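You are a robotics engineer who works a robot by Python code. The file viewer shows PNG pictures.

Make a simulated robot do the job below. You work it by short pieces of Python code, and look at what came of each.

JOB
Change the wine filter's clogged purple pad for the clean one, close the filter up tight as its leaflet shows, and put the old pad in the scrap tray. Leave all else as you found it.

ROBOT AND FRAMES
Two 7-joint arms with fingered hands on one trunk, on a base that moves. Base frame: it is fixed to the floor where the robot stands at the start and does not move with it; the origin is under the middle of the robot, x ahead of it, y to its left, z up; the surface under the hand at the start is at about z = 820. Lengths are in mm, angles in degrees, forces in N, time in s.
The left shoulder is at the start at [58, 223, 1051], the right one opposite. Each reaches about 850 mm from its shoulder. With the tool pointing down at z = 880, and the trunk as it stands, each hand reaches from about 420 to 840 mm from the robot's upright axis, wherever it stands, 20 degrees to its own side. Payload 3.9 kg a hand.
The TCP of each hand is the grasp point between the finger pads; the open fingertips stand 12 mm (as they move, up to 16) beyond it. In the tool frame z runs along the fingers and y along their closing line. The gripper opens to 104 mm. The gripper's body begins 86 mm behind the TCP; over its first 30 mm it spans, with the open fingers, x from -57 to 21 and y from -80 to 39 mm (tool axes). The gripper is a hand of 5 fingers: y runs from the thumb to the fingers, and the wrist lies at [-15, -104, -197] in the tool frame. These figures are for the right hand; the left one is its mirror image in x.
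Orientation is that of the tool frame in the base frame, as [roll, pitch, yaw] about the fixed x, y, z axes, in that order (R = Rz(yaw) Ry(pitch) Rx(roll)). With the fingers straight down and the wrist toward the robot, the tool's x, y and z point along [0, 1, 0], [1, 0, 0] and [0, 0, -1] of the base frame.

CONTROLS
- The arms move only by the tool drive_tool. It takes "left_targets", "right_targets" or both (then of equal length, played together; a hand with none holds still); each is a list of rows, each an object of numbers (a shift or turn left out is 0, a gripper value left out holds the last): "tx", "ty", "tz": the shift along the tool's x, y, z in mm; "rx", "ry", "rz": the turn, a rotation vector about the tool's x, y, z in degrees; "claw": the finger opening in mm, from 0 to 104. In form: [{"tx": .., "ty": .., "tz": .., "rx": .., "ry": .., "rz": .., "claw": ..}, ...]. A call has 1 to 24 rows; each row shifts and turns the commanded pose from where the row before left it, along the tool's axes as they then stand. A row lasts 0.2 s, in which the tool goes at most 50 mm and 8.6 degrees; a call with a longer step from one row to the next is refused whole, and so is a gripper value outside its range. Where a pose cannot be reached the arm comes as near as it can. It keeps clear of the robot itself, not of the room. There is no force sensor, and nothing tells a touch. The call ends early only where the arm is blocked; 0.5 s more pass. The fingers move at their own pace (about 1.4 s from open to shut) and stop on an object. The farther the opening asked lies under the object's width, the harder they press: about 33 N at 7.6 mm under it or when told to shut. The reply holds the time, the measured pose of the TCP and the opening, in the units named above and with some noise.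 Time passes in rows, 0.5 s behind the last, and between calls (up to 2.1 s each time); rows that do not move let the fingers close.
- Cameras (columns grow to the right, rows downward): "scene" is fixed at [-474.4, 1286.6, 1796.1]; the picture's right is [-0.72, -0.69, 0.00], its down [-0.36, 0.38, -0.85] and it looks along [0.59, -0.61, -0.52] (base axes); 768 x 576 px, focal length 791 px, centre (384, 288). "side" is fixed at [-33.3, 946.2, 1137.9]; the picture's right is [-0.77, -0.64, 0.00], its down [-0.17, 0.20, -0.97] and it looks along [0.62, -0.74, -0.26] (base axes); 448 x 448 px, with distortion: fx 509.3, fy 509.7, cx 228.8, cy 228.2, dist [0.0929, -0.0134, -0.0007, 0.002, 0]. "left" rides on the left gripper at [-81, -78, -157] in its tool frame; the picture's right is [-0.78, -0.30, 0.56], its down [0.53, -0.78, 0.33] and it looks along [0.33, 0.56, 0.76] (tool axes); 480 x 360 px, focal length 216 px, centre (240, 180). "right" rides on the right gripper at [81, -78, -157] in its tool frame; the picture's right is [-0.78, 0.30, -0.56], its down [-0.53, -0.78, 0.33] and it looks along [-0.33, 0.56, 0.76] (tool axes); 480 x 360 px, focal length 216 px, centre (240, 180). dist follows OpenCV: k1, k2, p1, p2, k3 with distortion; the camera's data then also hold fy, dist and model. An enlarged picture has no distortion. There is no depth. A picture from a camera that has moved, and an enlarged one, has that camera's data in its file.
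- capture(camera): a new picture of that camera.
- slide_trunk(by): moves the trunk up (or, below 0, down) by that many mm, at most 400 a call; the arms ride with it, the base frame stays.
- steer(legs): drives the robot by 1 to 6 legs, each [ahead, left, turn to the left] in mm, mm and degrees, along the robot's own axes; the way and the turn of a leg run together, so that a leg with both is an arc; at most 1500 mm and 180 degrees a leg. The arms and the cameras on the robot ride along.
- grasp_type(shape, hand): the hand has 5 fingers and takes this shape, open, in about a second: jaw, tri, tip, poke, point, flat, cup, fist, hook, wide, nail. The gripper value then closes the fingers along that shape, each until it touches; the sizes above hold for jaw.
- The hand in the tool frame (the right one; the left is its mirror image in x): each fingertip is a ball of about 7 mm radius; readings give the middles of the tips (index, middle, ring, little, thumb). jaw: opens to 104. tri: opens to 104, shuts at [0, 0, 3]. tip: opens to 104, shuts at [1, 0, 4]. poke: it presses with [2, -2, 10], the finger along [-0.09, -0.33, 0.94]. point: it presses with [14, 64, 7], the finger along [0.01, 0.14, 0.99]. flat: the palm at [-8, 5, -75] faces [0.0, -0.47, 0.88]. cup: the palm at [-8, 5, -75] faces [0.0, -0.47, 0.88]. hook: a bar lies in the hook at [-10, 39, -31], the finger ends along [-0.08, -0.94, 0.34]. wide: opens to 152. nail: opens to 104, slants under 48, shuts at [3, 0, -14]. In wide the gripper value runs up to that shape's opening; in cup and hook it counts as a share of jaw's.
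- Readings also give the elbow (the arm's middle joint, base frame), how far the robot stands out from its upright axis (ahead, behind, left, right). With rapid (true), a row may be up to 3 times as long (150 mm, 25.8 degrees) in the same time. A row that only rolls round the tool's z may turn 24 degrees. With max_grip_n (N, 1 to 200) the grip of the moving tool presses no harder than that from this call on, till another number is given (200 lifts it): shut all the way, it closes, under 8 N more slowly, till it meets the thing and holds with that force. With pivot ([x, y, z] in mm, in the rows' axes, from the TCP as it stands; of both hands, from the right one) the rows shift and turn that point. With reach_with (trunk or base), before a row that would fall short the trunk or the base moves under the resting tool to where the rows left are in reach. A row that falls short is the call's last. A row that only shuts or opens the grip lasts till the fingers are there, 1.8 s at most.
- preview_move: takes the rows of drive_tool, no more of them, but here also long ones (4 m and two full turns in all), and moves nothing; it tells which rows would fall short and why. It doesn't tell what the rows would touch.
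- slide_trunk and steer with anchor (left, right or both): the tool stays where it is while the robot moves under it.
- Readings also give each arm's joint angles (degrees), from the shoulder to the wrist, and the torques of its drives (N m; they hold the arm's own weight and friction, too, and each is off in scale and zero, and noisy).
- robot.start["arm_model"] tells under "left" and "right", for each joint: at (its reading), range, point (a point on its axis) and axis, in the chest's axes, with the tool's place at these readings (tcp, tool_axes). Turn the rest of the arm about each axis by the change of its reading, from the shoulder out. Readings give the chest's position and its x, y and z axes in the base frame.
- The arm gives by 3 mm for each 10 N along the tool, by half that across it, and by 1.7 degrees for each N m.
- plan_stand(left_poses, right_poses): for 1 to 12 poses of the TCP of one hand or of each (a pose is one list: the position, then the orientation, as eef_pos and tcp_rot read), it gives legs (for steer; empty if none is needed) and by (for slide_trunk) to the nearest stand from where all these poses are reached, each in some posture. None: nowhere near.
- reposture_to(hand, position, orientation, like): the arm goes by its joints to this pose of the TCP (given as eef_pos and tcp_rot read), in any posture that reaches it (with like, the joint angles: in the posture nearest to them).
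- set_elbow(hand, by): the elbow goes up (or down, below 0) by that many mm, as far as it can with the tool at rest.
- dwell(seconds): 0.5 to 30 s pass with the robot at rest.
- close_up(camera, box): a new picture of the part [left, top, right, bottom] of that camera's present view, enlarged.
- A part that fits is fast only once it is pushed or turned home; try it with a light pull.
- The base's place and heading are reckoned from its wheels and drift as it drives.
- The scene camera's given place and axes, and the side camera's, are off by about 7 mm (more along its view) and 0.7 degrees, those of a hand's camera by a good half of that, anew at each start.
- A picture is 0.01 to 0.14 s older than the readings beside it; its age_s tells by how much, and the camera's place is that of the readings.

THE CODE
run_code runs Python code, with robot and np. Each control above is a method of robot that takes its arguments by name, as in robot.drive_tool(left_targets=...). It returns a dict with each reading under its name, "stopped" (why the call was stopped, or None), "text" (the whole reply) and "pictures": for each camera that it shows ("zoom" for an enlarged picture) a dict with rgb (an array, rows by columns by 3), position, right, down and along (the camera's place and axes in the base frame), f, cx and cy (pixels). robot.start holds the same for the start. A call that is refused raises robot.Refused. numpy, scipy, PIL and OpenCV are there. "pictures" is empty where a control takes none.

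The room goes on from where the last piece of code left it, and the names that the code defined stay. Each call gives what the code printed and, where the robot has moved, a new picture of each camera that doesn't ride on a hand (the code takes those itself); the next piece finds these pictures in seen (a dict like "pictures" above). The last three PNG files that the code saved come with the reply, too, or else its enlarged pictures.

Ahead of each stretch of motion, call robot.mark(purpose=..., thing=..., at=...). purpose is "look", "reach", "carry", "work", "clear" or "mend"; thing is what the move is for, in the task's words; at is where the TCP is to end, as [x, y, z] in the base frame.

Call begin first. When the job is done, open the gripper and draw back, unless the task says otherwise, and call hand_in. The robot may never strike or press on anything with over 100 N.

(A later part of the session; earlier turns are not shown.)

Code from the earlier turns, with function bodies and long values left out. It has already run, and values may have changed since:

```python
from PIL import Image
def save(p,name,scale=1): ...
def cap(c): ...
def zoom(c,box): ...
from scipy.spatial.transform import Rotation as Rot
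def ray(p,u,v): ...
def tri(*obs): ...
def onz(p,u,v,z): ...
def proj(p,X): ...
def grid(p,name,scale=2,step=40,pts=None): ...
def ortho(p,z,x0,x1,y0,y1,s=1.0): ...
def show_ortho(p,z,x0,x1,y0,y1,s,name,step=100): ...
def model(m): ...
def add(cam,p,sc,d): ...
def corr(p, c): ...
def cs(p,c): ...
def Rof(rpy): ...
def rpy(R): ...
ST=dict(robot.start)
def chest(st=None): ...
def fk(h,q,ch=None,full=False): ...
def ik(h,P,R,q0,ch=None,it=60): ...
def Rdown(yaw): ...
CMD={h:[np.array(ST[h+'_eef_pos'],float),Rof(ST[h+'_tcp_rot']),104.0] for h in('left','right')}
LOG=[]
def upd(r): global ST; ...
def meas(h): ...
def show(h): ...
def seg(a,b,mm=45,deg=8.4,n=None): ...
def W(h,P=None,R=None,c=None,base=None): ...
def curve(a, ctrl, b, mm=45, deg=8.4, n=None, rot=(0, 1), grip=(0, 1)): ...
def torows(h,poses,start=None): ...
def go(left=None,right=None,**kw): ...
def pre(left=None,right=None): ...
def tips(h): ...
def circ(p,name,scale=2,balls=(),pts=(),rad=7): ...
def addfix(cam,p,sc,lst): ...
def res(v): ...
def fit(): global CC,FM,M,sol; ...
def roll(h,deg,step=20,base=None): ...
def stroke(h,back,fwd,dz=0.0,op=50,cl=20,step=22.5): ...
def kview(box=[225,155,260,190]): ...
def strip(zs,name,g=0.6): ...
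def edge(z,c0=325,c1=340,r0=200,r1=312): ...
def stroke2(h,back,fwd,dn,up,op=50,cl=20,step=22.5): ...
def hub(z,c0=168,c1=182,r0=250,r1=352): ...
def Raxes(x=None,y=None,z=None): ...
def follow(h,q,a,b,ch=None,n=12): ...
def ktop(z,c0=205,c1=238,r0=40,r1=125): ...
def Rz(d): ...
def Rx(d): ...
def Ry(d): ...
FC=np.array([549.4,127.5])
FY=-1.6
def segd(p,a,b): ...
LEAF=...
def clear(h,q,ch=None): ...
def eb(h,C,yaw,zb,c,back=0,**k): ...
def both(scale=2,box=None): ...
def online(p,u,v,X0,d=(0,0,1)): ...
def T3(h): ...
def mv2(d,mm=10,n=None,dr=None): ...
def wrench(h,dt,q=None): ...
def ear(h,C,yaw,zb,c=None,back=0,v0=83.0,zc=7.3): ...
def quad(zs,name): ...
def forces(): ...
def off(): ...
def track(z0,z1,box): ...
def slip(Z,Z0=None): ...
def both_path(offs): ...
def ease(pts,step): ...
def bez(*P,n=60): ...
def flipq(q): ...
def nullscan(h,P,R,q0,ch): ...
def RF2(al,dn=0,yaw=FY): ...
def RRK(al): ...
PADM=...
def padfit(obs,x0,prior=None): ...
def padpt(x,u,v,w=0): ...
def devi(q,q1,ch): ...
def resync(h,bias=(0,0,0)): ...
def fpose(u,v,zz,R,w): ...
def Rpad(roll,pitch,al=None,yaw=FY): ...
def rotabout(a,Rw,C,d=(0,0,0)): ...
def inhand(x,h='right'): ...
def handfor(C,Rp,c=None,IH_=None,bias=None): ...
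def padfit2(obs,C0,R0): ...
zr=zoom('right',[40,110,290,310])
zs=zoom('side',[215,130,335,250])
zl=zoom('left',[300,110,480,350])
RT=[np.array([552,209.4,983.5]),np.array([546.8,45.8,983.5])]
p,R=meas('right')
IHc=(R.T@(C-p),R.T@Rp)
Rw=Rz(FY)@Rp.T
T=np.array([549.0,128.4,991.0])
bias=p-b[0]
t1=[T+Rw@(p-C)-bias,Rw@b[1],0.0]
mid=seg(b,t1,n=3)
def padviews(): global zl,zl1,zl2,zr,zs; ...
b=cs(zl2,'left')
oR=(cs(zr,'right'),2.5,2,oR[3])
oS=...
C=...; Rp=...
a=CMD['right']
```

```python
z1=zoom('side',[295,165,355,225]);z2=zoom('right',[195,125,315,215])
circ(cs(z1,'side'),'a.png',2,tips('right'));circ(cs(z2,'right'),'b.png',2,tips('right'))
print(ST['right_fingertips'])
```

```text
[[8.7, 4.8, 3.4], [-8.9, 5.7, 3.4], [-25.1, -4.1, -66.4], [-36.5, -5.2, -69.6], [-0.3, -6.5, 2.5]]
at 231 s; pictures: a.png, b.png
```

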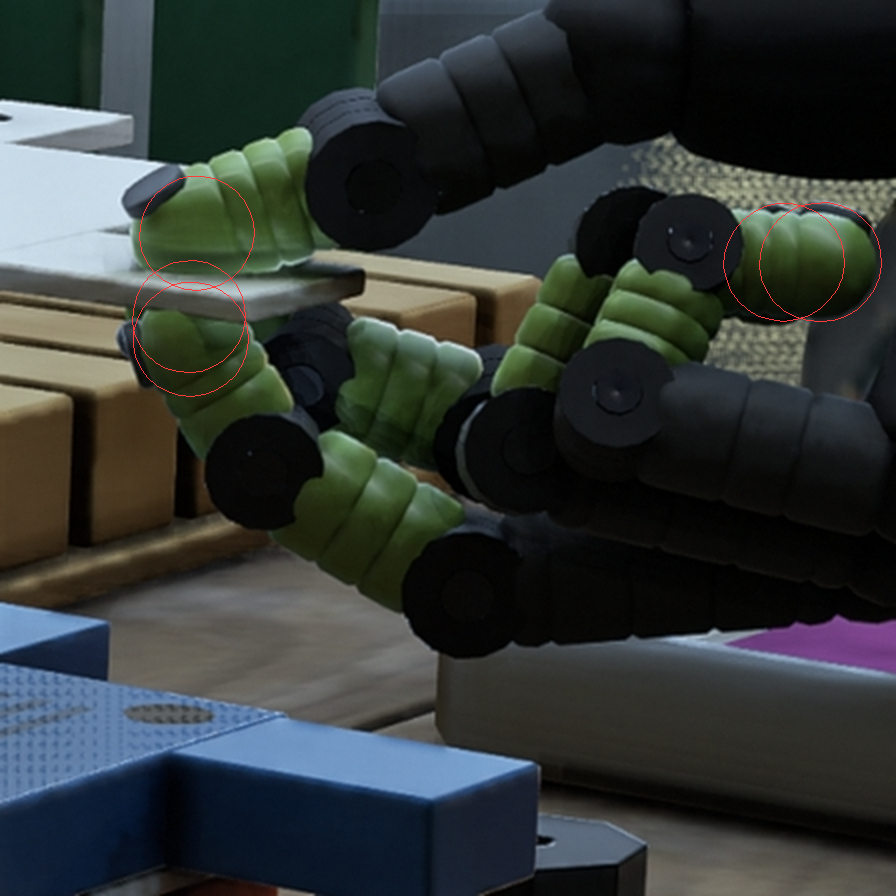

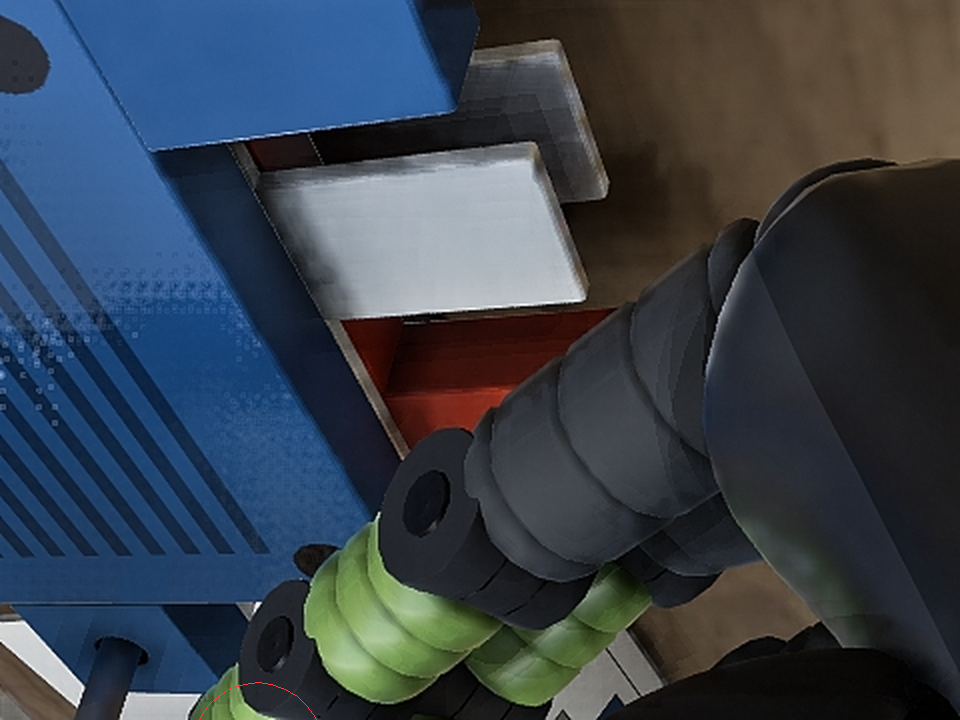

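```python
p,R=meas('right')
def onx(pc,u,v,x):
    o,d=ray(pc,u/2,v/2);o=R.T@(o-p);d=R.T@d;return o+d*(x-o[0])/d[0]
J={'iDIP':onx(cs(z2,'right'),275,643,16.2),'iPIP':onx(cs(z2,'right'),427,503,16.5),'mDIP':onx(cs(z1,'side'),258,478,-16.4),'mPIP':onx(cs(z1,'side'),464,598,-16.6),
   'iDIP2':onx(cs(z1,'side'),303,385,1.2)}
for k,v in J.items():
    X=p+R@v;print(k,v.round(1),(Rz(FY).T@(X-np.r_[FC,969.4])).round(1))
print([(Rz(FY).T@(X-np.r_[FC,969.4])).round(1) for X in tips('right')])
```

```text
iDIP [16.2 10.5 -8.1] [-91.1 -17.8 -11.1]
iPIP [ 16.5  19.6 -30.9] [-110.5  -30.3  -19.2]
mDIP [-16.4  22.   -4.5] [-107.    11.7  -20.4]
mPIP [-16.6  37.1 -29.3] [-128.8   -1.3  -34.4]
iDIP2 [  1.2  12.7 -10.5] [-101.5   -6.5  -12.1]
[array([-85.3,  -5.3,  -5.3]), array([-95. ,   9.3,  -5. ]), array([-161.2,  -16.4,    8.9]), array([-170.1,   -8.7,   10.9]), array([-90.1,   1.2,   6.6])]
at 231 s; pictures: none, as the robot has not moved
```

```python
a=CMD['right'];Cc=np.array([549.4,128.6,969.6])   # pad centre now (by the side camera)
Cc_cmd=Cc-np.array([-1.0,2.1,3.6])
def padstep(dz,pit,dx=0.6,dy=0.4):
    Rw=Rz(FY)@Ry(pit)@Rz(-FY)
    return rotabout(a,Rw,Cc_cmd,[dx,dy,-dz])
path=[padstep(10,0.3),padstep(23,1),padstep(36,2),padstep(47,3),padstep(55,3.7),padstep(60,4),padstep(62,4)]
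robot.mark(purpose='carry',thing='clean pad',at=[float(v) for v in path[-1][0]+[-1,2,3.6]])
go(right=path)
zs=zoom('side',[225,170,345,260]);save(zs,'b.png',2.5)
zr=zoom('right',[40,110,290,310]);save(zr,'a.png',2.5)
p,R=meas('right');print(p+R@IHc[0],rpy(R@IHc[1]))
```

```text
right t 233.1 pos [459.  130.3 913.9] rpy [-95.5, 6.1, -58.5] err [0.11 2.08 3.31] [-0.26 -0.28  0.23] w 0.1 q [115.0, -1.7, -102.8, 117.0, -132.8, 69.5, 105.0]
[550.91 130.02 906.8 ] [-0.05  3.75 -1.64]
at 233 s; pictures: scene, side, b.png, a.png
```

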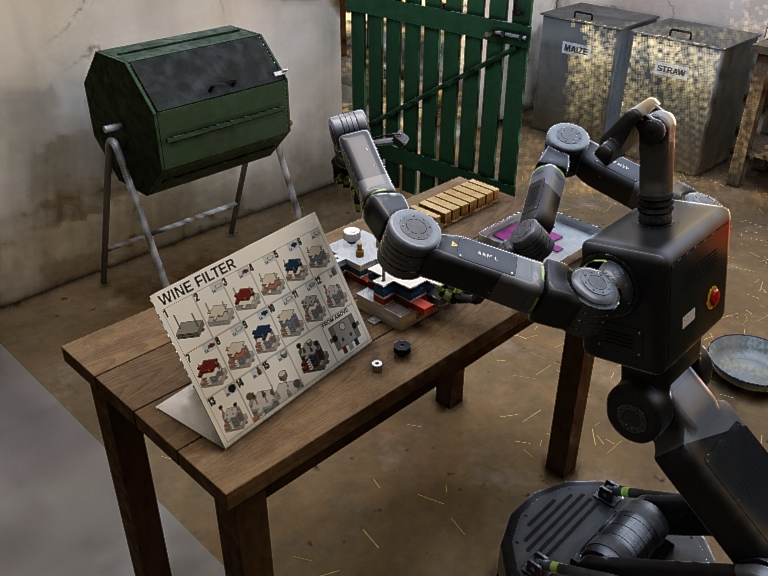

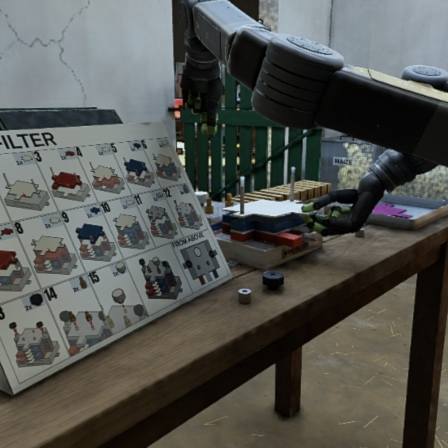

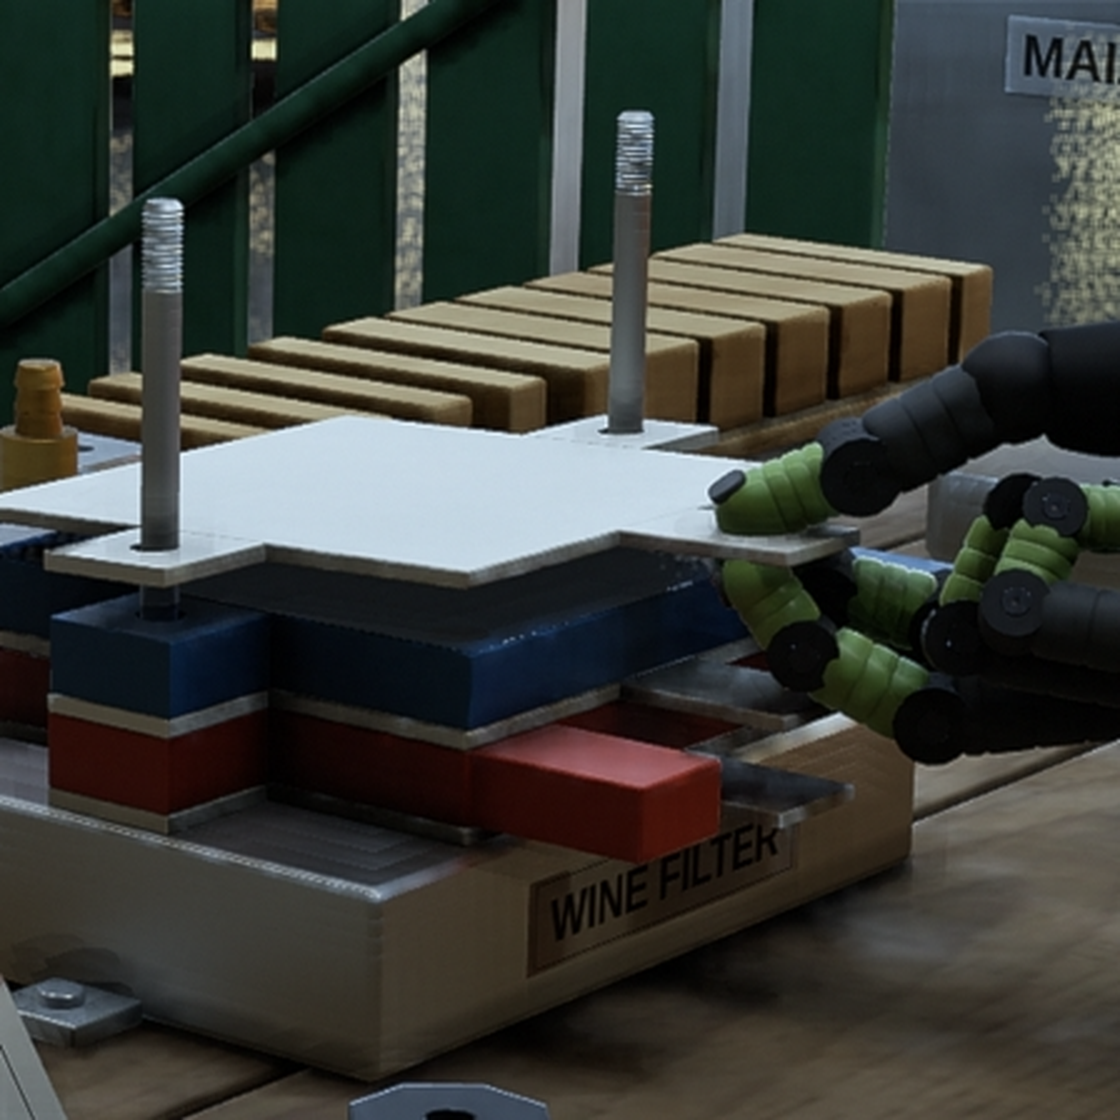

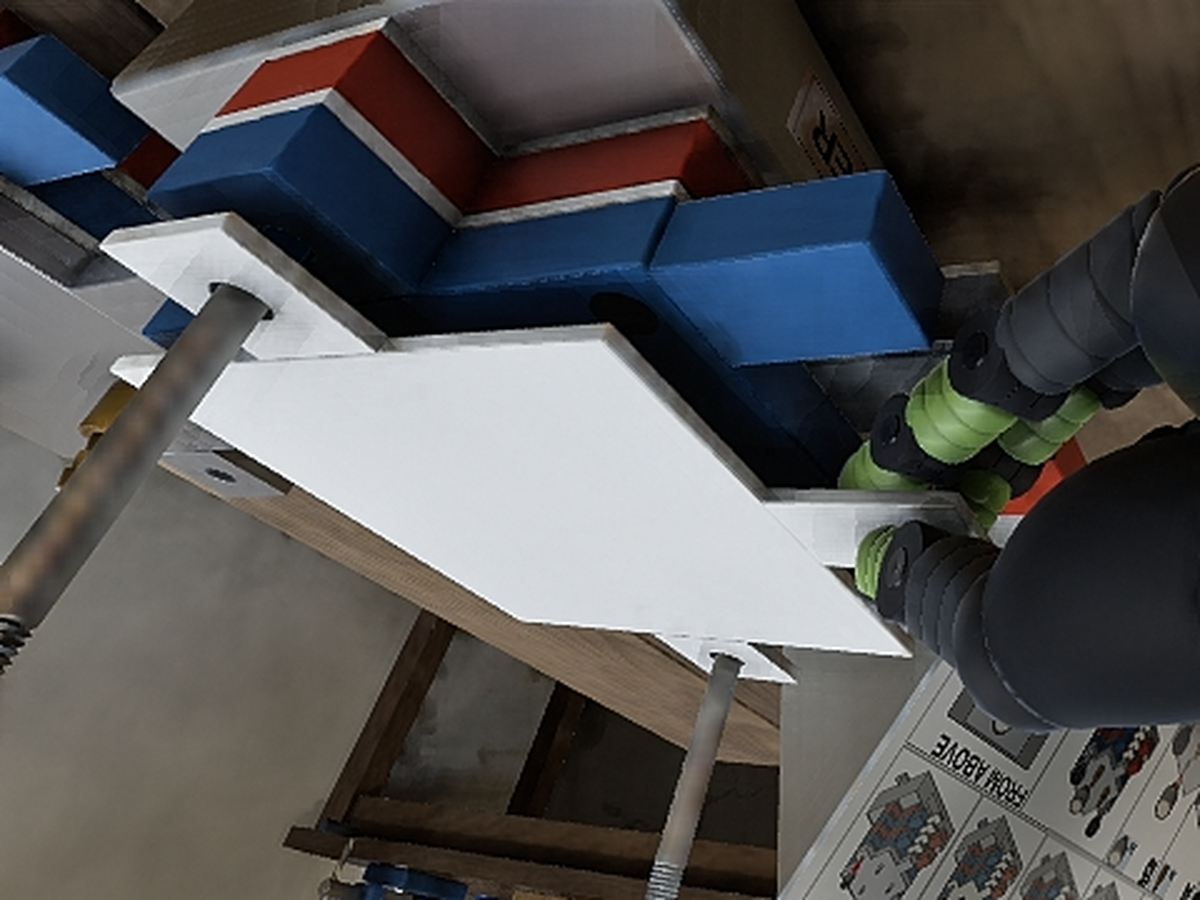

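```python
a=CMD['right'];az=-np.array([np.cos(np.radians(22)),np.sin(np.radians(22)),0])
steps=[(0,2.5,5),(4,5,11),(11,3,12),(17,-2,12),(24,-5,14),(42,-3,18)]
path=[W('right',a[0]+az*b+[0,0,dz],c=c) for b,dz,c in steps]
robot.mark(purpose='clear',thing='clean pad',at=[float(v) for v in path[-1][0]+[-1,2,3.6]])
go(right=path)
zs=zoom('side',[215,170,335,260]);save(zs,'b.png',2.5)
zr=zoom('right',[40,110,290,310]);save(zr,'a.png',2.5)
zl=cap('left');save(zl,'c.png',2)
```

```text
right t 234.8 pos [417.7 113.3 911.7] rpy [-95.6, 6.5, -58.4] err [-2.25  0.81  4.11] [0.02 0.02 0.34] w 19.6 q [112.7, -1.7, -101.2, 124.7, -134.9, 76.6, 109.7]
at 235 s; pictures: scene, side, b.png, a.png, c.png
```

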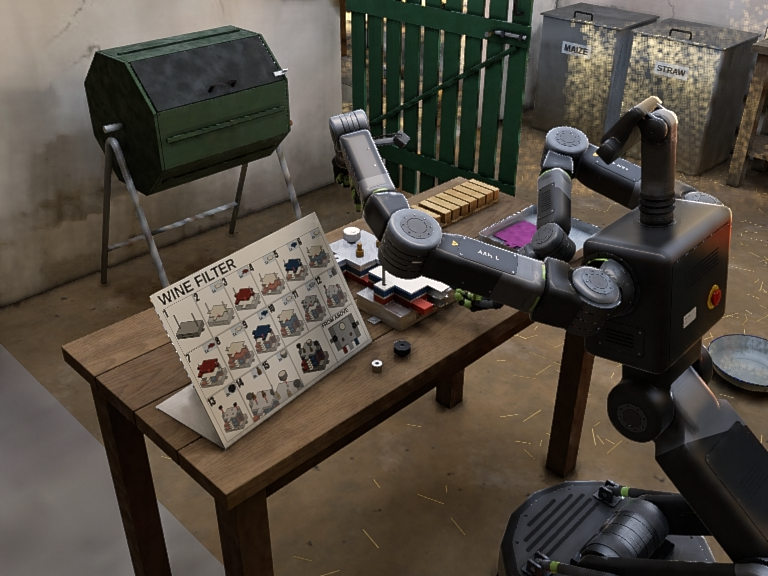

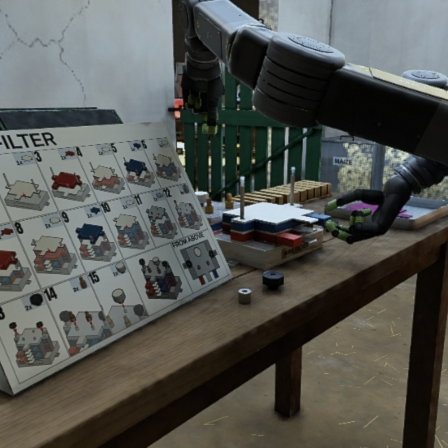

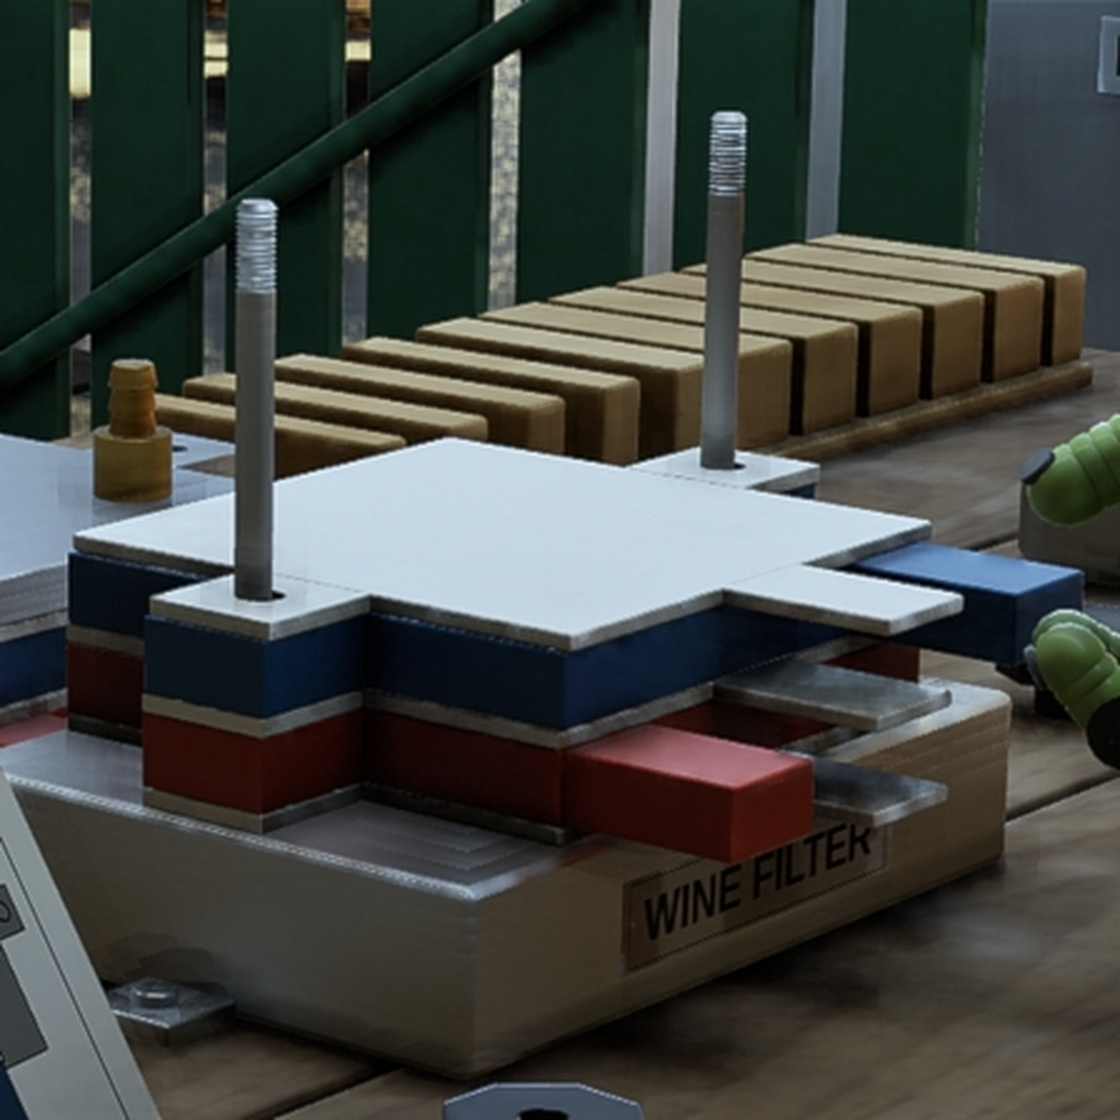

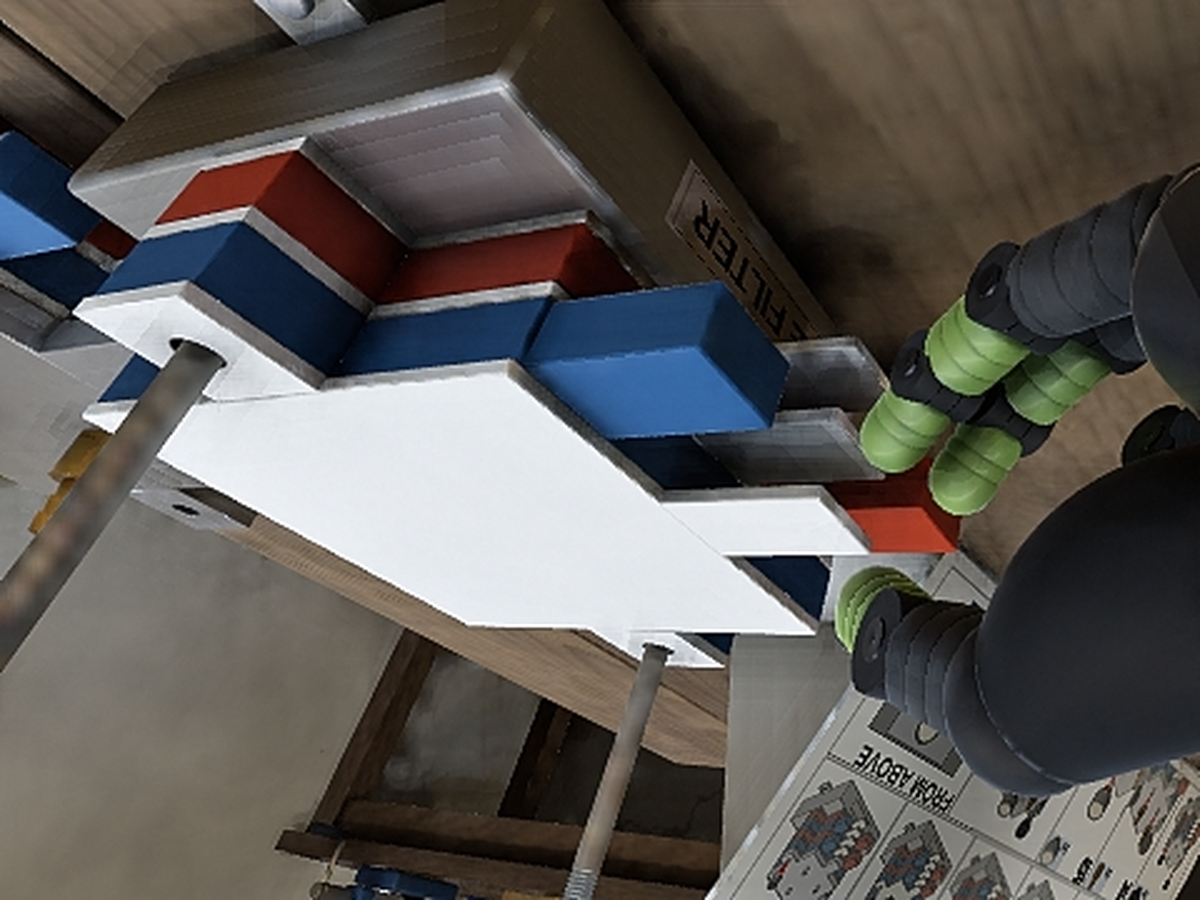

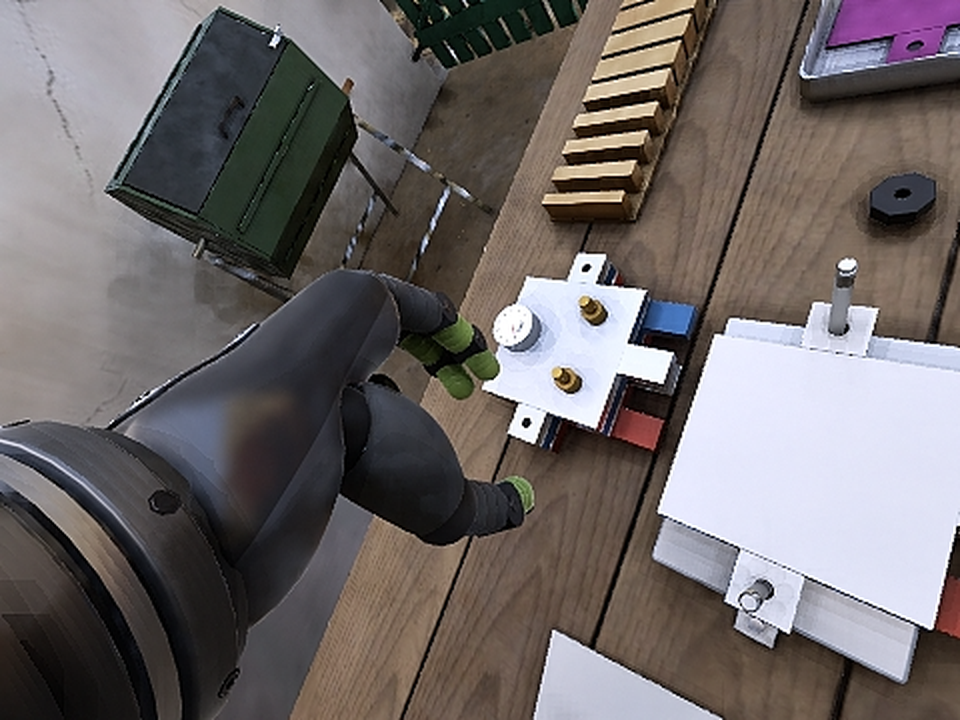

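```python
import re
for k in('G0','G1','G2','G0m','G1m','G2m'):
    v=globals()[k];print(k,{h:(v[h][0].round(1),rpy(v[h][1]).round(1),)+tuple(v[h][2:]) for h in v})
print(len(LOG));print(LOG[-1][:1500])
```

```text
G0 {'left': (array([552.4, 210.6, 914.6]), array([174.5,  15. ,  88.4]), 15.0), 'right': (array([546.3,  44.1, 911.8]), array([174.5, -15. ,  88.4]), 15.0)}
G1 {'left': (array([ 552.8,  211.1, 1008.7]), array([174.5,  15. ,  88.4]), np.float64(15.0)), 'right': (array([ 546.8,   44.6, 1009.7]), array([174.5, -15. ,  88.4]), np.float64(15.0))}
G2 {'left': (array([755.4, 159.6, 827.7]), array([174.5,  15. ,  88.4]), 15.0), 'right': (array([749.4,  -6.9, 826.7]), array([174.5, -15. ,  88.4]), 15.0)}
G0m {'left': (array([551.2, 211.3, 914.1]), array([174.4,  15. ,  88.7])), 'right': (array([547.5,  44. , 915. ]), array([174.6, -15.1,  88.7]))}
G1m {'left': (array([ 552.3,  210.2, 1010.6]), array([174.6,  15.1,  88.5])), 'right': (array([ 546.6,   44.2, 1011.8]), array([174.5, -15.1,  88.7]))}
G2m {'left': (array([752.6, 159.6, 833.7]), array([174.5,  15.1,  88.3])), 'right': (array([749.3,  -7.3, 833.6]), array([174.8, -15.3,  88.7]))}
77
t: 234.8
left_eef_pos: [657.1, 180.9, 1062.0]
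left_tcp_rot: [179.8, 0.0, 45.4]
left_grip_width: 48.1
left_shape: tri
left_fingertips: [[-7.9, 30.6, 3.8], [9.8, 30.2, 4.0], [24.7, -7.1, -55.4], [38.1, -8.8, -61.8], [-0.5, -32.4, 2.9]]
left_joint angles: [120.7, 39.4, -87.7, 64.8, 109.3, -75.5, -16.9]
left_joint torques: [17.0, -1.82, 7.18, -0.2, 0.27, 0.6, 0.12]
left_elbow: [331.7, 373.4, 1150.7]
right_eef_pos: [417.7, 113.3, 911.7]
right_tcp_rot: [-95.6, 6.5, -58.4]
right_grip_width: 19.6
right_shape: tri
right_fingertips: [[8.6, 15.7, 3.7], [-9.3, 16.0, 3.5], [-24.9, -6.6, -57.7], [-36.1, -7.7, -63.4], [0.4, -17.3, 1.7]]
right_joint angles: [112.7, -1.7, -101.2, 124.7, -134.9, 76.6, 109.7]
right_joint torques: [11.91, 1.24, 8.51, 1.17, -0.51, 0.15, 0.07]
right_elbow: [405.2, -236.2, 1124.2]
right joints allow a turn about the tool's z of: [160.0, -40.0]
trunk travel left (down, up): [-175.0, 216.0]
robot x, y, heading: [27.5, -42.0, 0.1]
stands out: [689.0, 423.0, 482.0, 278.0]
chest position: [48.3, -40.4, 1058.5]
chest axes: [[0.9861, 0.0034, -0.166], [-0.0037, 1.0, -0.0015], [0.166, 0.0021, 0.9861]]
at 235 s; pictures: none, as the robot has not moved
```

```python
def fld(t,k):
    m=re.search(r'^'+re.escape(k)+r': (.*)$',t,re.M);return eval(m.group(1)) if m else None
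for i,t in enumerate(LOG):
    if 30<=i<=66: print(i,fld(t,'t'),'L',fld(t,'left_eef_pos'),fld(t,'left_grip_width'),np.round(fld(t,'left_joint angles')).astype(int),'R',fld(t,'right_eef_pos'),fld(t,'right_grip_width'),np.round(fld(t,'right_joint angles')).astype(int))
zb=zoom('left',[230,115,370,235]);save(zb,'a.png',2.5)
zc=zoom('scene',[320,215,400,285]);save(zc,'b.png',1.5)
```

```text
30 125.1 L [439.1, 330.0, 983.9] 36.2 [ 144   79 -108  125   84  -80   46] R [548.0, 45.5, 998.7] 26.2 [ 114   20  -83   84  -84   66 -169]
31 129.8 L [438.8, 330.2, 983.8] 36.2 [ 143   79 -109  125   84  -79   46] R [547.1, 45.6, 1002.3] 23.7 [ 114   20  -83   84  -85   66 -170]
32 133.1 L [438.7, 329.8, 983.9] 36.2 [ 143   79 -109  125   84  -79   46] R [531.8, -95.9, 841.2] 24.2 [ 108   36 -102  112 -123   74  -97]
33 135.4 L [438.9, 329.8, 983.7] 36.2 [ 143   79 -109  125   84  -79   46] R [531.5, -96.3, 875.2] 47.5 [ 113   36 -100  112 -118   76  -99]
34 137.9 L [438.9, 329.9, 983.8] 36.2 [ 147   79 -112  125   84  -79   46] R [544.9, 45.0, 992.5] 38.5 [ 124   11  -94   89 -103   84 -100]
35 140.2 L [438.9, 329.8, 983.9] 36.2 [ 147   79 -112  125   84  -79   46] R [545.2, 46.3, 968.5] 12.7 [ 122   11  -95   91 -105   82  -98]
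36 141.5 L [438.8, 329.9, 983.8] 36.2 [ 147   79 -112  125   84  -79   46] R [545.3, 46.6, 1004.9] 13.0 [ 125   10  -93   88 -102   85 -102]
37 143.9 L [438.9, 329.8, 983.7] 36.2 [ 147   79 -112  124   84  -79   46] R [455.4, -96.6, 833.9] 12.9 [ 110   38 -104  129 -126   81  -84]
38 146.4 L [438.8, 329.8, 983.8] 36.2 [ 147   79 -112  124   84  -78   46] R [454.8, -96.4, 903.0] 34.3 [ 118   39  -98  128 -114   84  -89]
39 149.3 L [554.1, 227.8, 964.8] 49.5 [ 130   60 -110  104   93  -56   51] R [549.4, 27.0, 966.3] 49.6 [ 117   24  -91   99 -106   70  -92]
40 150.7 L [552.7, 213.6, 916.4] 48.4 [ 126   59 -112  108   86  -50   57] R [546.9, 41.2, 917.7] 48.3 [ 112   22  -94  101 -113   68  -88]
41 152.5 L [553.7, 214.4, 918.0] 16.9 [ 126   59 -112  108   85  -51   57] R [549.2, 38.9, 918.5] 18.2 [ 112   22  -94  101 -114   69  -87]
42 153.8 L [552.5, 212.9, 925.8] 16.2 [ 126   59 -111  108   87  -52   56] R [548.7, 41.0, 924.1] 16.8 [ 112   22  -93  101 -112   70  -88]
43 156.5 L [551.5, 212.2, 914.9] 46.3 [ 128   56 -114  105   90  -54   54] R [547.4, 43.8, 914.7] 46.2 [ 112   20  -93   97 -108   71  -93]
44 157.5 L [551.4, 211.7, 913.8] 46.7 [ 128   60 -114  115   70  -49   69] R [546.5, 44.6, 916.0] 46.2 [ 113   20  -96  105 -122   72  -80]
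45 159.6 L [551.2, 211.3, 914.1] 28.5 [ 128   60 -114  115   71  -50   69] R [547.5, 44.0, 915.0] 26.7 [ 113   20  -96  105 -122   72  -80]
46 160.8 L [550.3, 210.3, 929.6] 25.5 [ 129   60 -114  114   73  -51   68] R [546.5, 43.2, 924.3] 26.2 [ 114   20  -96  105 -121   72  -80]
47 161.8 L [552.4, 211.6, 933.9] 25.5 [ 129   60 -113  114   73  -51   67] R [547.4, 43.6, 933.9] 25.8 [ 115   20  -96  104 -120   72  -81]
48 163.0 L [552.1, 211.3, 963.8] 25.5 [ 131   59 -111  113   78  -54   64] R [546.5, 43.5, 966.9] 25.4 [ 118   20  -93  103 -116   74  -84]
49 164.6 L [552.3, 210.2, 1010.6] 25.4 [ 136   58 -110  109   85  -57   60] R [546.6, 44.2, 1011.8] 25.4 [ 121   20  -90  100 -111   76  -88]
50 169.5 L [754.2, 161.6, 860.6] 25.7 [ 108   27 -108   59   89  -38   42] R [749.9, -7.0, 863.8] 25.3 [ 102   10  -94   53 -113   50 -120]
51 171.4 L [752.6, 159.6, 833.7] 26.9 [ 105   26 -109   58   89  -35   42] R [749.3, -7.3, 833.6] 26.4 [  98    9  -95   51 -114   47 -120]
52 172.8 L [754.3, 176.5, 889.5] 47.6 [ 111   28 -108   58   94  -40   37] R [749.5, -21.5, 888.6] 47.7 [ 104   12  -93   54 -110   52 -122]
53 175.2 L [658.7, 180.2, 1062.6] 48.1 [121  31 -90  56 111 -74 -18] R [620.1, -10.7, 1053.2] 48.2 [ 119   18  -85   72  -94   74 -148]
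54 182.5 L [658.6, 181.5, 1062.9] 48.1 [125  60 -87  96 110 -76  -5] R [465.4, 131.4, 931.5] 34.4 [ 105    0  -82  104  -94   58 -162]
55 183.6 L [658.5, 181.4, 1063.0] 48.1 [125  60 -87  96 110 -76  -5] R [460.8, 130.3, 905.6] 34.4 [ 103    0  -86  106  -98   56 -160]
56 184.9 L [658.6, 181.5, 1063.0] 48.1 [125  60 -87  96 110 -76  -5] R [461.7, 131.0, 905.3] 22.8 [ 103    0  -86  105  -98   56 -160]
57 186.1 L [658.8, 181.5, 1062.9] 48.1 [125  60 -87  96 110 -76  -5] R [461.3, 129.1, 925.6] 23.2 [ 105    0  -84  105  -95   57 -160]
58 187.3 L [658.7, 181.8, 1062.9] 48.1 [125  60 -87  96 110 -76  -5] R [463.8, 128.9, 940.5] 20.3 [ 106    1  -82  104  -93   58 -161]
59 190.4 L [658.5, 181.5, 1063.0] 48.1 [125  60 -87  96 110 -76  -5] R [459.1, 129.9, 952.8] 34.7 [ 107    0  -81  104  -92   60 -161]
60 197.8 L [657.1, 181.3, 1062.0] 48.1 [120  39 -87  65 109 -75 -17] R [410.6, 94.2, 940.9] 34.7 [  99    0  -82  123 -124   97   80]
61 199.8 L [657.2, 181.3, 1062.1] 48.1 [120  39 -87  65 109 -75 -17] R [456.3, 134.2, 922.5] 18.5 [ 100   -5  -87  109 -126   91   78]
62 201.3 L [657.4, 181.3, 1062.1] 48.1 [120  40 -87  65 109 -75 -17] R [457.1, 129.9, 922.3] 8.7 [  98   -3  -92  115 -139   90   84]
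63 202.7 L [657.3, 181.0, 1062.1] 48.1 [120  39 -87  65 109 -75 -17] R [457.3, 129.8, 931.8] 7.3 [  96    0  -91  118 -145   86   88]
64 204.1 L [657.2, 181.4, 1062.1] 48.1 [120  39 -87  65 109 -75 -17] R [456.9, 130.4, 955.7] 6.7 [ 100   -1  -89  118 -141   88   87]
65 206.9 L [657.2, 181.3, 1062.2] 48.1 [120  39 -88  65 109 -75 -17] R [457.7, 129.1, 1009.9] 6.5 [ 113   -2  -86  114 -125   88   83]
66 211.4 L [656.7, 179.1, 1062.8] 48.1 [122  39 -88  64 110 -76 -17] R [447.0, -335.8, 893.6] 6.9 [ 94  96 -82 133 -82  58   3]
at 235 s; pictures: a.png, b.png
```

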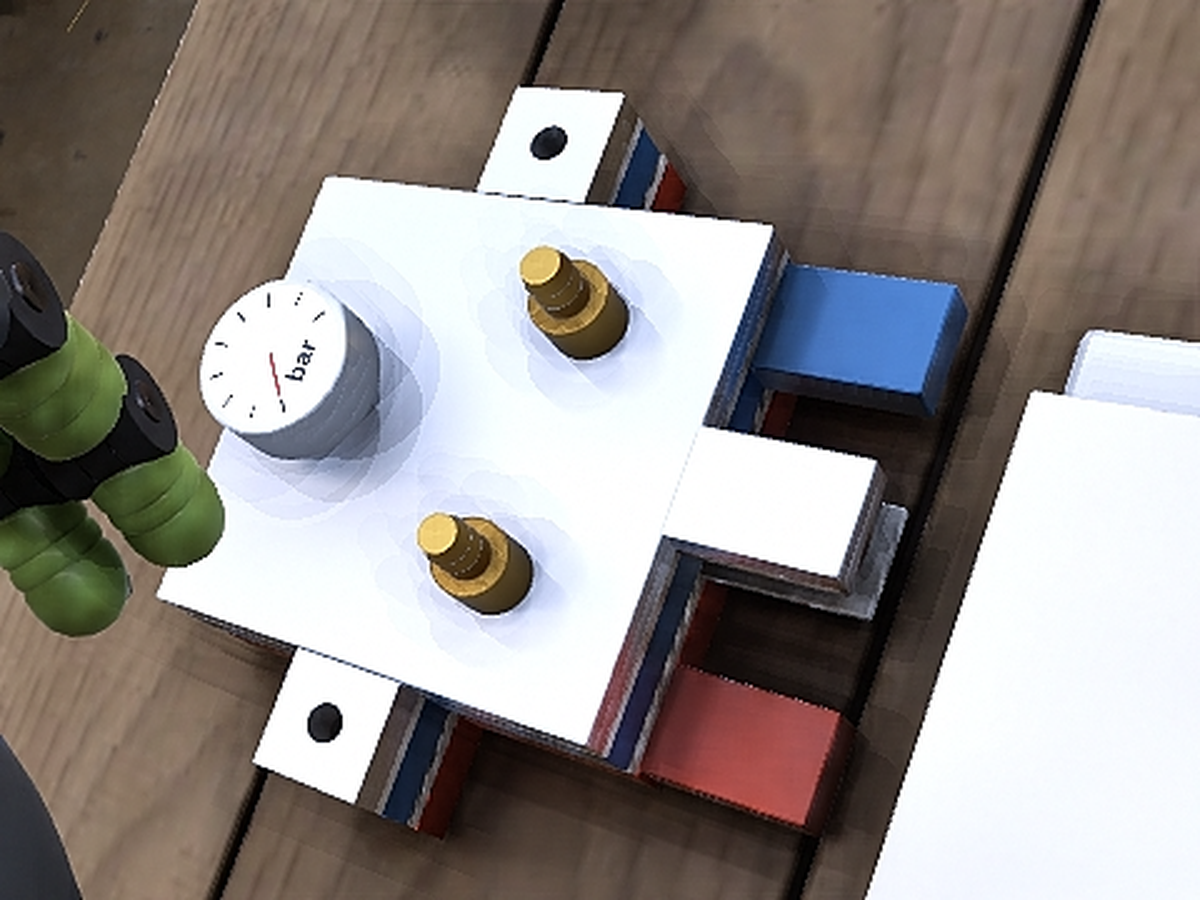

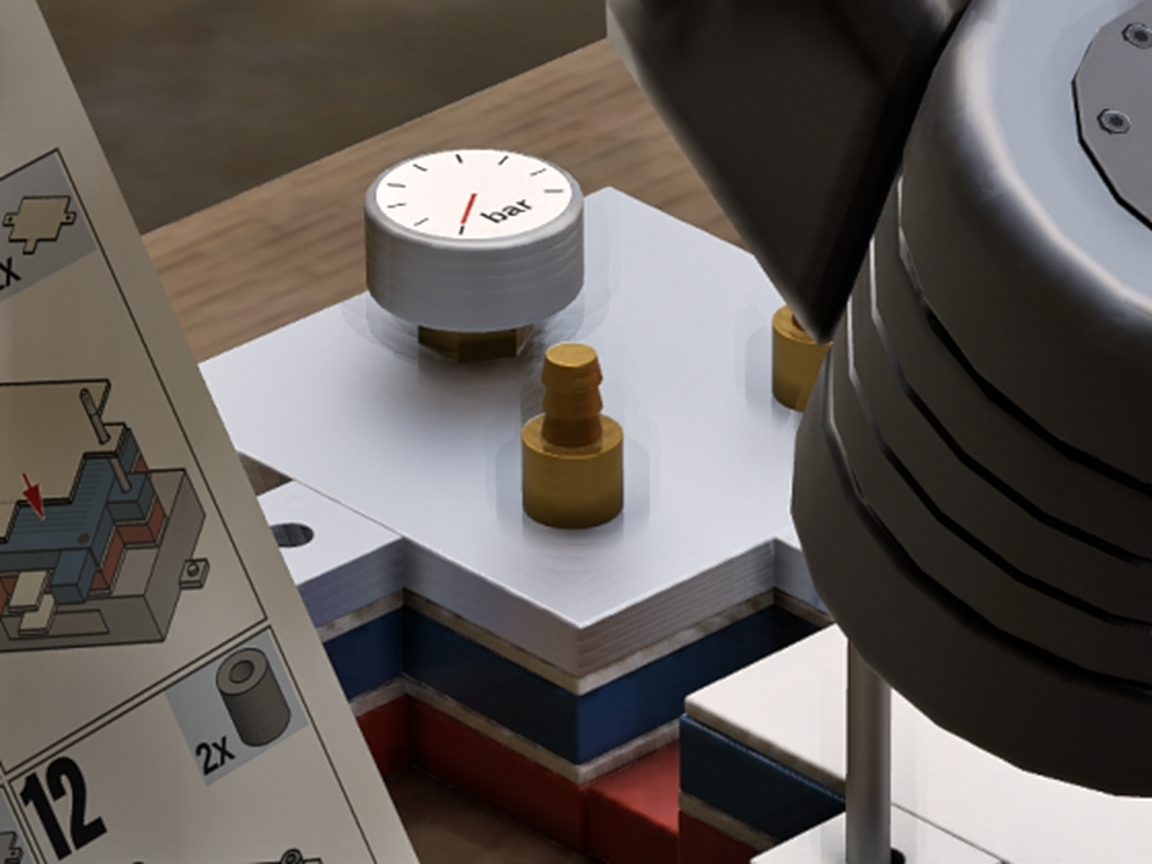

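```python
BC=np.array([751.0,76.2]);BZ=820.0
pl=cs(zb,'left')
print('holes by left cam',onz(pl,324/2.5,722/2.5,872.5),onz(pl,549/2.5,143/2.5,872.5))
PG={h:eb(h,BC,FY,822.5,47,back=48) for h in('left','right')}
for h in PG: print(h,PG[h][0],rpy(PG[h][1]), 'grip', ear(h,BC,FY,822.5)[0])
qL=np.array(ST['left_joint angles']);qR=np.array(ST['right_joint angles'])
pL=curve(CMD['left'],[PG['left'][0]-PG['left'][1][:,2]*110],PG['left'],n=10,rot=(0,0.85))
q=qL.copy()
for w in pL:
    q,e=ik('left',w[0],w[1],q);print(w[0].round(0),q.round(0),round(e,1),clear('left',q))
qLg=q
qRg,e=ik('right',PG['right'][0],PG['right'][1],[106,12,-93,58,-110,52,-122]);print(qRg,e)
print(LEAF[:2],LEAF[-1])
```

```text
holes by left cam [756.05 160.53 872.5 ] [749.52  -2.45 872.5 ]
left [749.74 172.02 878.21] [174.5  15.   88.4] grip [752.99 160.13 833.36]
right [742.96 -19.04 876.71] [174.5 -15.   88.4] grip [748.3   -7.71 833.36]
[ 675.  183. 1045.] [119.  39. -89.  63. 108. -72. -14.] 0.0 (165, 245, array([ 337.,  372., 1141.]), array([ 604.,  268., 1240.]))
[ 688.  186. 1030.] [117.  39. -90.  63. 107. -68. -10.] 0.0 (147, 232, array([ 339.,  373., 1133.]), array([ 610.,  271., 1221.]))
[ 701.  188. 1013.] [116.  39. -91.  63. 105. -64.  -5.] 0.0 (128, 218, array([ 341.,  374., 1126.]), array([ 616.,  272., 1202.]))
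[712. 189. 995.] [114.  39. -92.  63. 103. -61.   1.] 0.0 (110, 203, array([ 342.,  374., 1119.]), array([ 620.,  271., 1182.]))
[722. 188. 977.] [113.  39. -93.  64. 100. -57.   8.] 0.0 (93, 186, array([ 344.,  375., 1112.]), array([ 623.,  268., 1161.]))
[731. 187. 958.] [111.  39. -95.  65.  97. -53.  15.] 0.0 (78, 169, array([ 345.,  375., 1106.]), array([ 625.,  264., 1140.]))
[738. 185. 938.] [110.  39. -97.  66.  94. -49.  23.] 0.0 (69, 150, array([ 346.,  374., 1100.]), array([ 626.,  258., 1118.]))
[743. 181. 918.] [ 109.   39. -100.   68.   90.  -46.   33.] 0.0 (68, 131, array([ 348.,  373., 1094.]), array([ 625.,  250., 1096.]))
[747. 177. 898.] [ 108.   38. -101.   68.   87.  -44.   38.] 0.0 (68, 112, array([ 351.,  370., 1087.]), array([ 626.,  243., 1074.]))
[750. 172. 878.] [ 106.   37. -102.   67.   86.  -41.   39.] 0.0 (66, 96, array([ 355.,  366., 1079.]), array([ 629.,  238., 1054.]))
[ 102.89    9.91  -96.6    61.   -115.99   52.68 -109.7 ] 0.000231354664307297
[array([496., 303., 823.]), array([496., 323., 823.])] [ 643.  455. 1083.]
at 235 s; pictures: none, as the robot has not moved
```

```python
t=LOG[51];ch51=chest({'chest axes':fld(t,'chest axes'),'chest position':fld(t,'chest position')});print(ch51[0],fld(t,'robot x, y, heading'))
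print('then',clear('left',fld(t,'left_joint angles'),ch51))
eL=ear('left',BC,FY,822.5)
for q,el in nullscan('left',eL[0],eL[1],qLg,chest()): print(q,clear('left',q))
print(follow('left',qLg,PG['left'],[eL[0],eL[1],47]))
# right transition
HAND=np.array([[x,y,z] for x in(-58,-17,24) for y in(-50,0,60) for z in(-129,-80,-35)]+[[x,y,11] for x in(-15,15) for y in(-38,38)]+[[81,-78,-157],[100,-95,-175],[60,-60,-140],[-15,-104,-197],[-15,-60,-160]],float)
def obst(X):
    d=[]
    for x,y in((552,209.4),(546.8,45.8)):
        d.append(np.linalg.norm(X-np.c_[np.full(len(X),x),np.full(len(X),y),np.clip(X[:,2],900,984)],axis=1).min())
    def box(lo,hi): return np.linalg.norm(np.maximum(0,np.maximum(np.array(lo)-X,X-np.array(hi))),axis=1).min()
    d+=[box([443,25,820],[625,230,904]),box([645,-22,820],[818,175,873]),box([715,35,820],[810,115,914]),X[:,2].min()-847]
    return np.round(d)
def jpath(h,qs,n):
    from math import comb
    qs=np.array(qs,float);k=len(qs)-1;out=[]
    for t in np.arange(1,n+1)/n:
        out.append(sum(comb(k,i)*t**i*(1-t)**(k-i)*qs[i] for i in range(k+1)))
    return out
QS=jpath('right',[qR,qR+[14,22,10,4,20,0,-25],[128,25,-88,85,-105,65,-75],qRg],20)
prev=CMD['right']
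for q in QS:
    P,R=fk('right',q);X=P+HAND@R.T
    print(P.round(0),q.round(0),obst(X),round(np.linalg.norm(P-prev[0])),round(np.degrees(Rot.from_matrix(prev[1].T@R).magnitude()),1));prev=[P,R]
```

```text
[  23.4    1.4 1054.1] [-0.5, 1.9, -0.1]
then (66, 63, array([ 362.,  353., 1068.]), array([ 631.,  226., 1011.]))
[ 121.   24. -146.   66.  125.  -16.   30.] (76, 70, array([ 373.,  306., 1149.]), array([ 632.,  227., 1012.]))
[ 121.   24. -146.   66.  125.  -16.   31.] (76, 70, array([ 373.,  306., 1149.]), array([ 632.,  227., 1012.]))
[ 121.   24. -146.   66.  125.  -16.   31.] (76, 70, array([ 373.,  306., 1149.]), array([ 632.,  227., 1012.]))
[ 121.   24. -146.   66.  125.  -16.   31.] (76, 70, array([ 373.,  306., 1149.]), array([ 632.,  227., 1012.]))
[ 117.   28. -135.   66.  108.  -21.   39.] (75, 68, array([ 371.,  324., 1128.]), array([ 632.,  224., 1012.]))
[ 110.   33. -120.   66.   94.  -29.   42.] (65, 66, array([ 366.,  347., 1095.]), array([ 631.,  230., 1008.]))
[ 102.   35. -103.   66.   82.  -37.   42.] (67, 61, array([ 364.,  355., 1060.]), array([ 632.,  223., 1012.]))
[ 102.   35. -103.   66.   82.  -37.   42.] (67, 61, array([ 364.,  355., 1060.]), array([ 632.,  223., 1012.]))
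[ 93.  36. -86.  66.  72. -45.  39.] (62, 59, array([ 360.,  359., 1023.]), array([ 632.,  227., 1011.]))
[ 83.  34. -68.  66.  63. -53.  35.] (61, 49, array([357., 350., 980.]), array([ 631.,  224., 1004.]))
[ 75.  30. -50.  66.  53. -60.  29.] (62, 46, array([355., 333., 944.]), array([ 632.,  227., 1007.]))
[ 69.  24. -33.  66.  43. -67.  23.] (65, 42, array([355., 306., 913.]), array([ 631.,  231., 1011.]))
[ 65.  15. -17.  66.  31. -73.  14.] (79, 26, array([358., 262., 888.]), array([ 632.,  224., 1011.]))
[ 63.   6.  -2.  66.  19. -77.   5.] (89, 13, array([359., 216., 875.]), array([ 632.,  223., 1006.]))
(array([ 101.86,   35.35, -103.25,   65.96,   82.38,  -36.94,   41.92]), np.float64(0.01906432087895058))
[433.  99. 931.] [ 115.    1. -100.  125. -132.   77.  105.] [146. 103.   0. 200. 266.  26.] 30 2.7
[449.  88. 949.] [ 117.    4.  -98.  125. -129.   76.   98.] [142.  86.   6. 186. 252.  45.] 26 3.9
[465.  80. 967.] [ 118.    7.  -97.  124. -127.   76.   90.] [138.  70.   8. 173. 234.  58.] 26 5.0
[481.  73. 984.] [ 119.    9.  -96.  122. -124.   75.   81.] [136.  49.  22. 163. 218.  72.] 25 6.0
[ 498.   69. 1002.] [ 121.   12.  -95.  120. -122.   75.   70.] [136.  29.  28. 158. 203.  85.] 24 7.0
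[ 515.   65. 1018.] [ 122.   13.  -94.  117. -120.   74.   58.] [137.   9.  42. 156. 191.  99.] 24 7.7
[ 532.   62. 1032.] [ 122.   15.  -93.  114. -118.   73.   45.] [140.  19.  55. 157. 181. 112.] 23 8.4
[ 549.   59. 1045.] [ 123.   16.  -93.  111. -116.   72.   32.] [143.  25.  68. 157. 173. 125.] 22 8.9
[ 566.   55. 1056.] [ 123.   17.  -92.  107. -115.   71.   18.] [148.  38.  82. 158. 167. 138.] 21 9.3
[ 584.   51. 1063.] [ 122.   18.  -92.  103. -114.   69.    4.] [154.  54.  97. 151. 160. 149.] 20 9.6
[ 603.   46. 1067.] [ 122.   18.  -92.   99. -113.   68.  -11.] [160.  62. 112. 146. 150. 160.] 20 9.7
[ 622.   39. 1066.] [ 121.   19.  -92.   95. -112.   66.  -25.] [169.  77. 126. 145. 140. 167.] 20 9.8
[ 641.   31. 1061.] [ 120.   19.  -92.   91. -112.   65.  -38.] [179.  78. 135. 149. 130. 172.] 21 9.7
[ 660.   22. 1051.] [ 119.   18.  -92.   86. -111.   63.  -52.] [192.  86. 137. 152. 119. 173.] 24 9.5
[ 680.   13. 1036.] [ 117.   18.  -92.   82. -111.   62.  -64.] [202. 102. 120. 141. 108. 167.] 26 9.2
[ 698.    3. 1016.] [ 115.   17.  -93.   77. -112.   60.  -76.] [213. 119. 102. 123.  97. 149.] 29 8.8
[714.  -6. 989.] [ 112.   15.  -94.   73. -112.   58.  -87.] [228. 132.  89.  98.  78. 124.] 32 8.3
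[728. -13. 957.] [ 110.   14.  -94.   69. -113.   56.  -96.] [241. 138.  83.  65.  48.  91.] 36 7.7
[738. -18. 920.] [ 106.   12.  -95.   65. -114.   55. -104.] [233. 147.  81.  28.  33.  54.] 39 7.0
[743. -19. 877.] [ 103.   10.  -97.   61. -116.   53. -110.] [205. 117.  71.   0.  36.  12.] 43 6.2
at 235 s; pictures: none, as the robot has not moved
```

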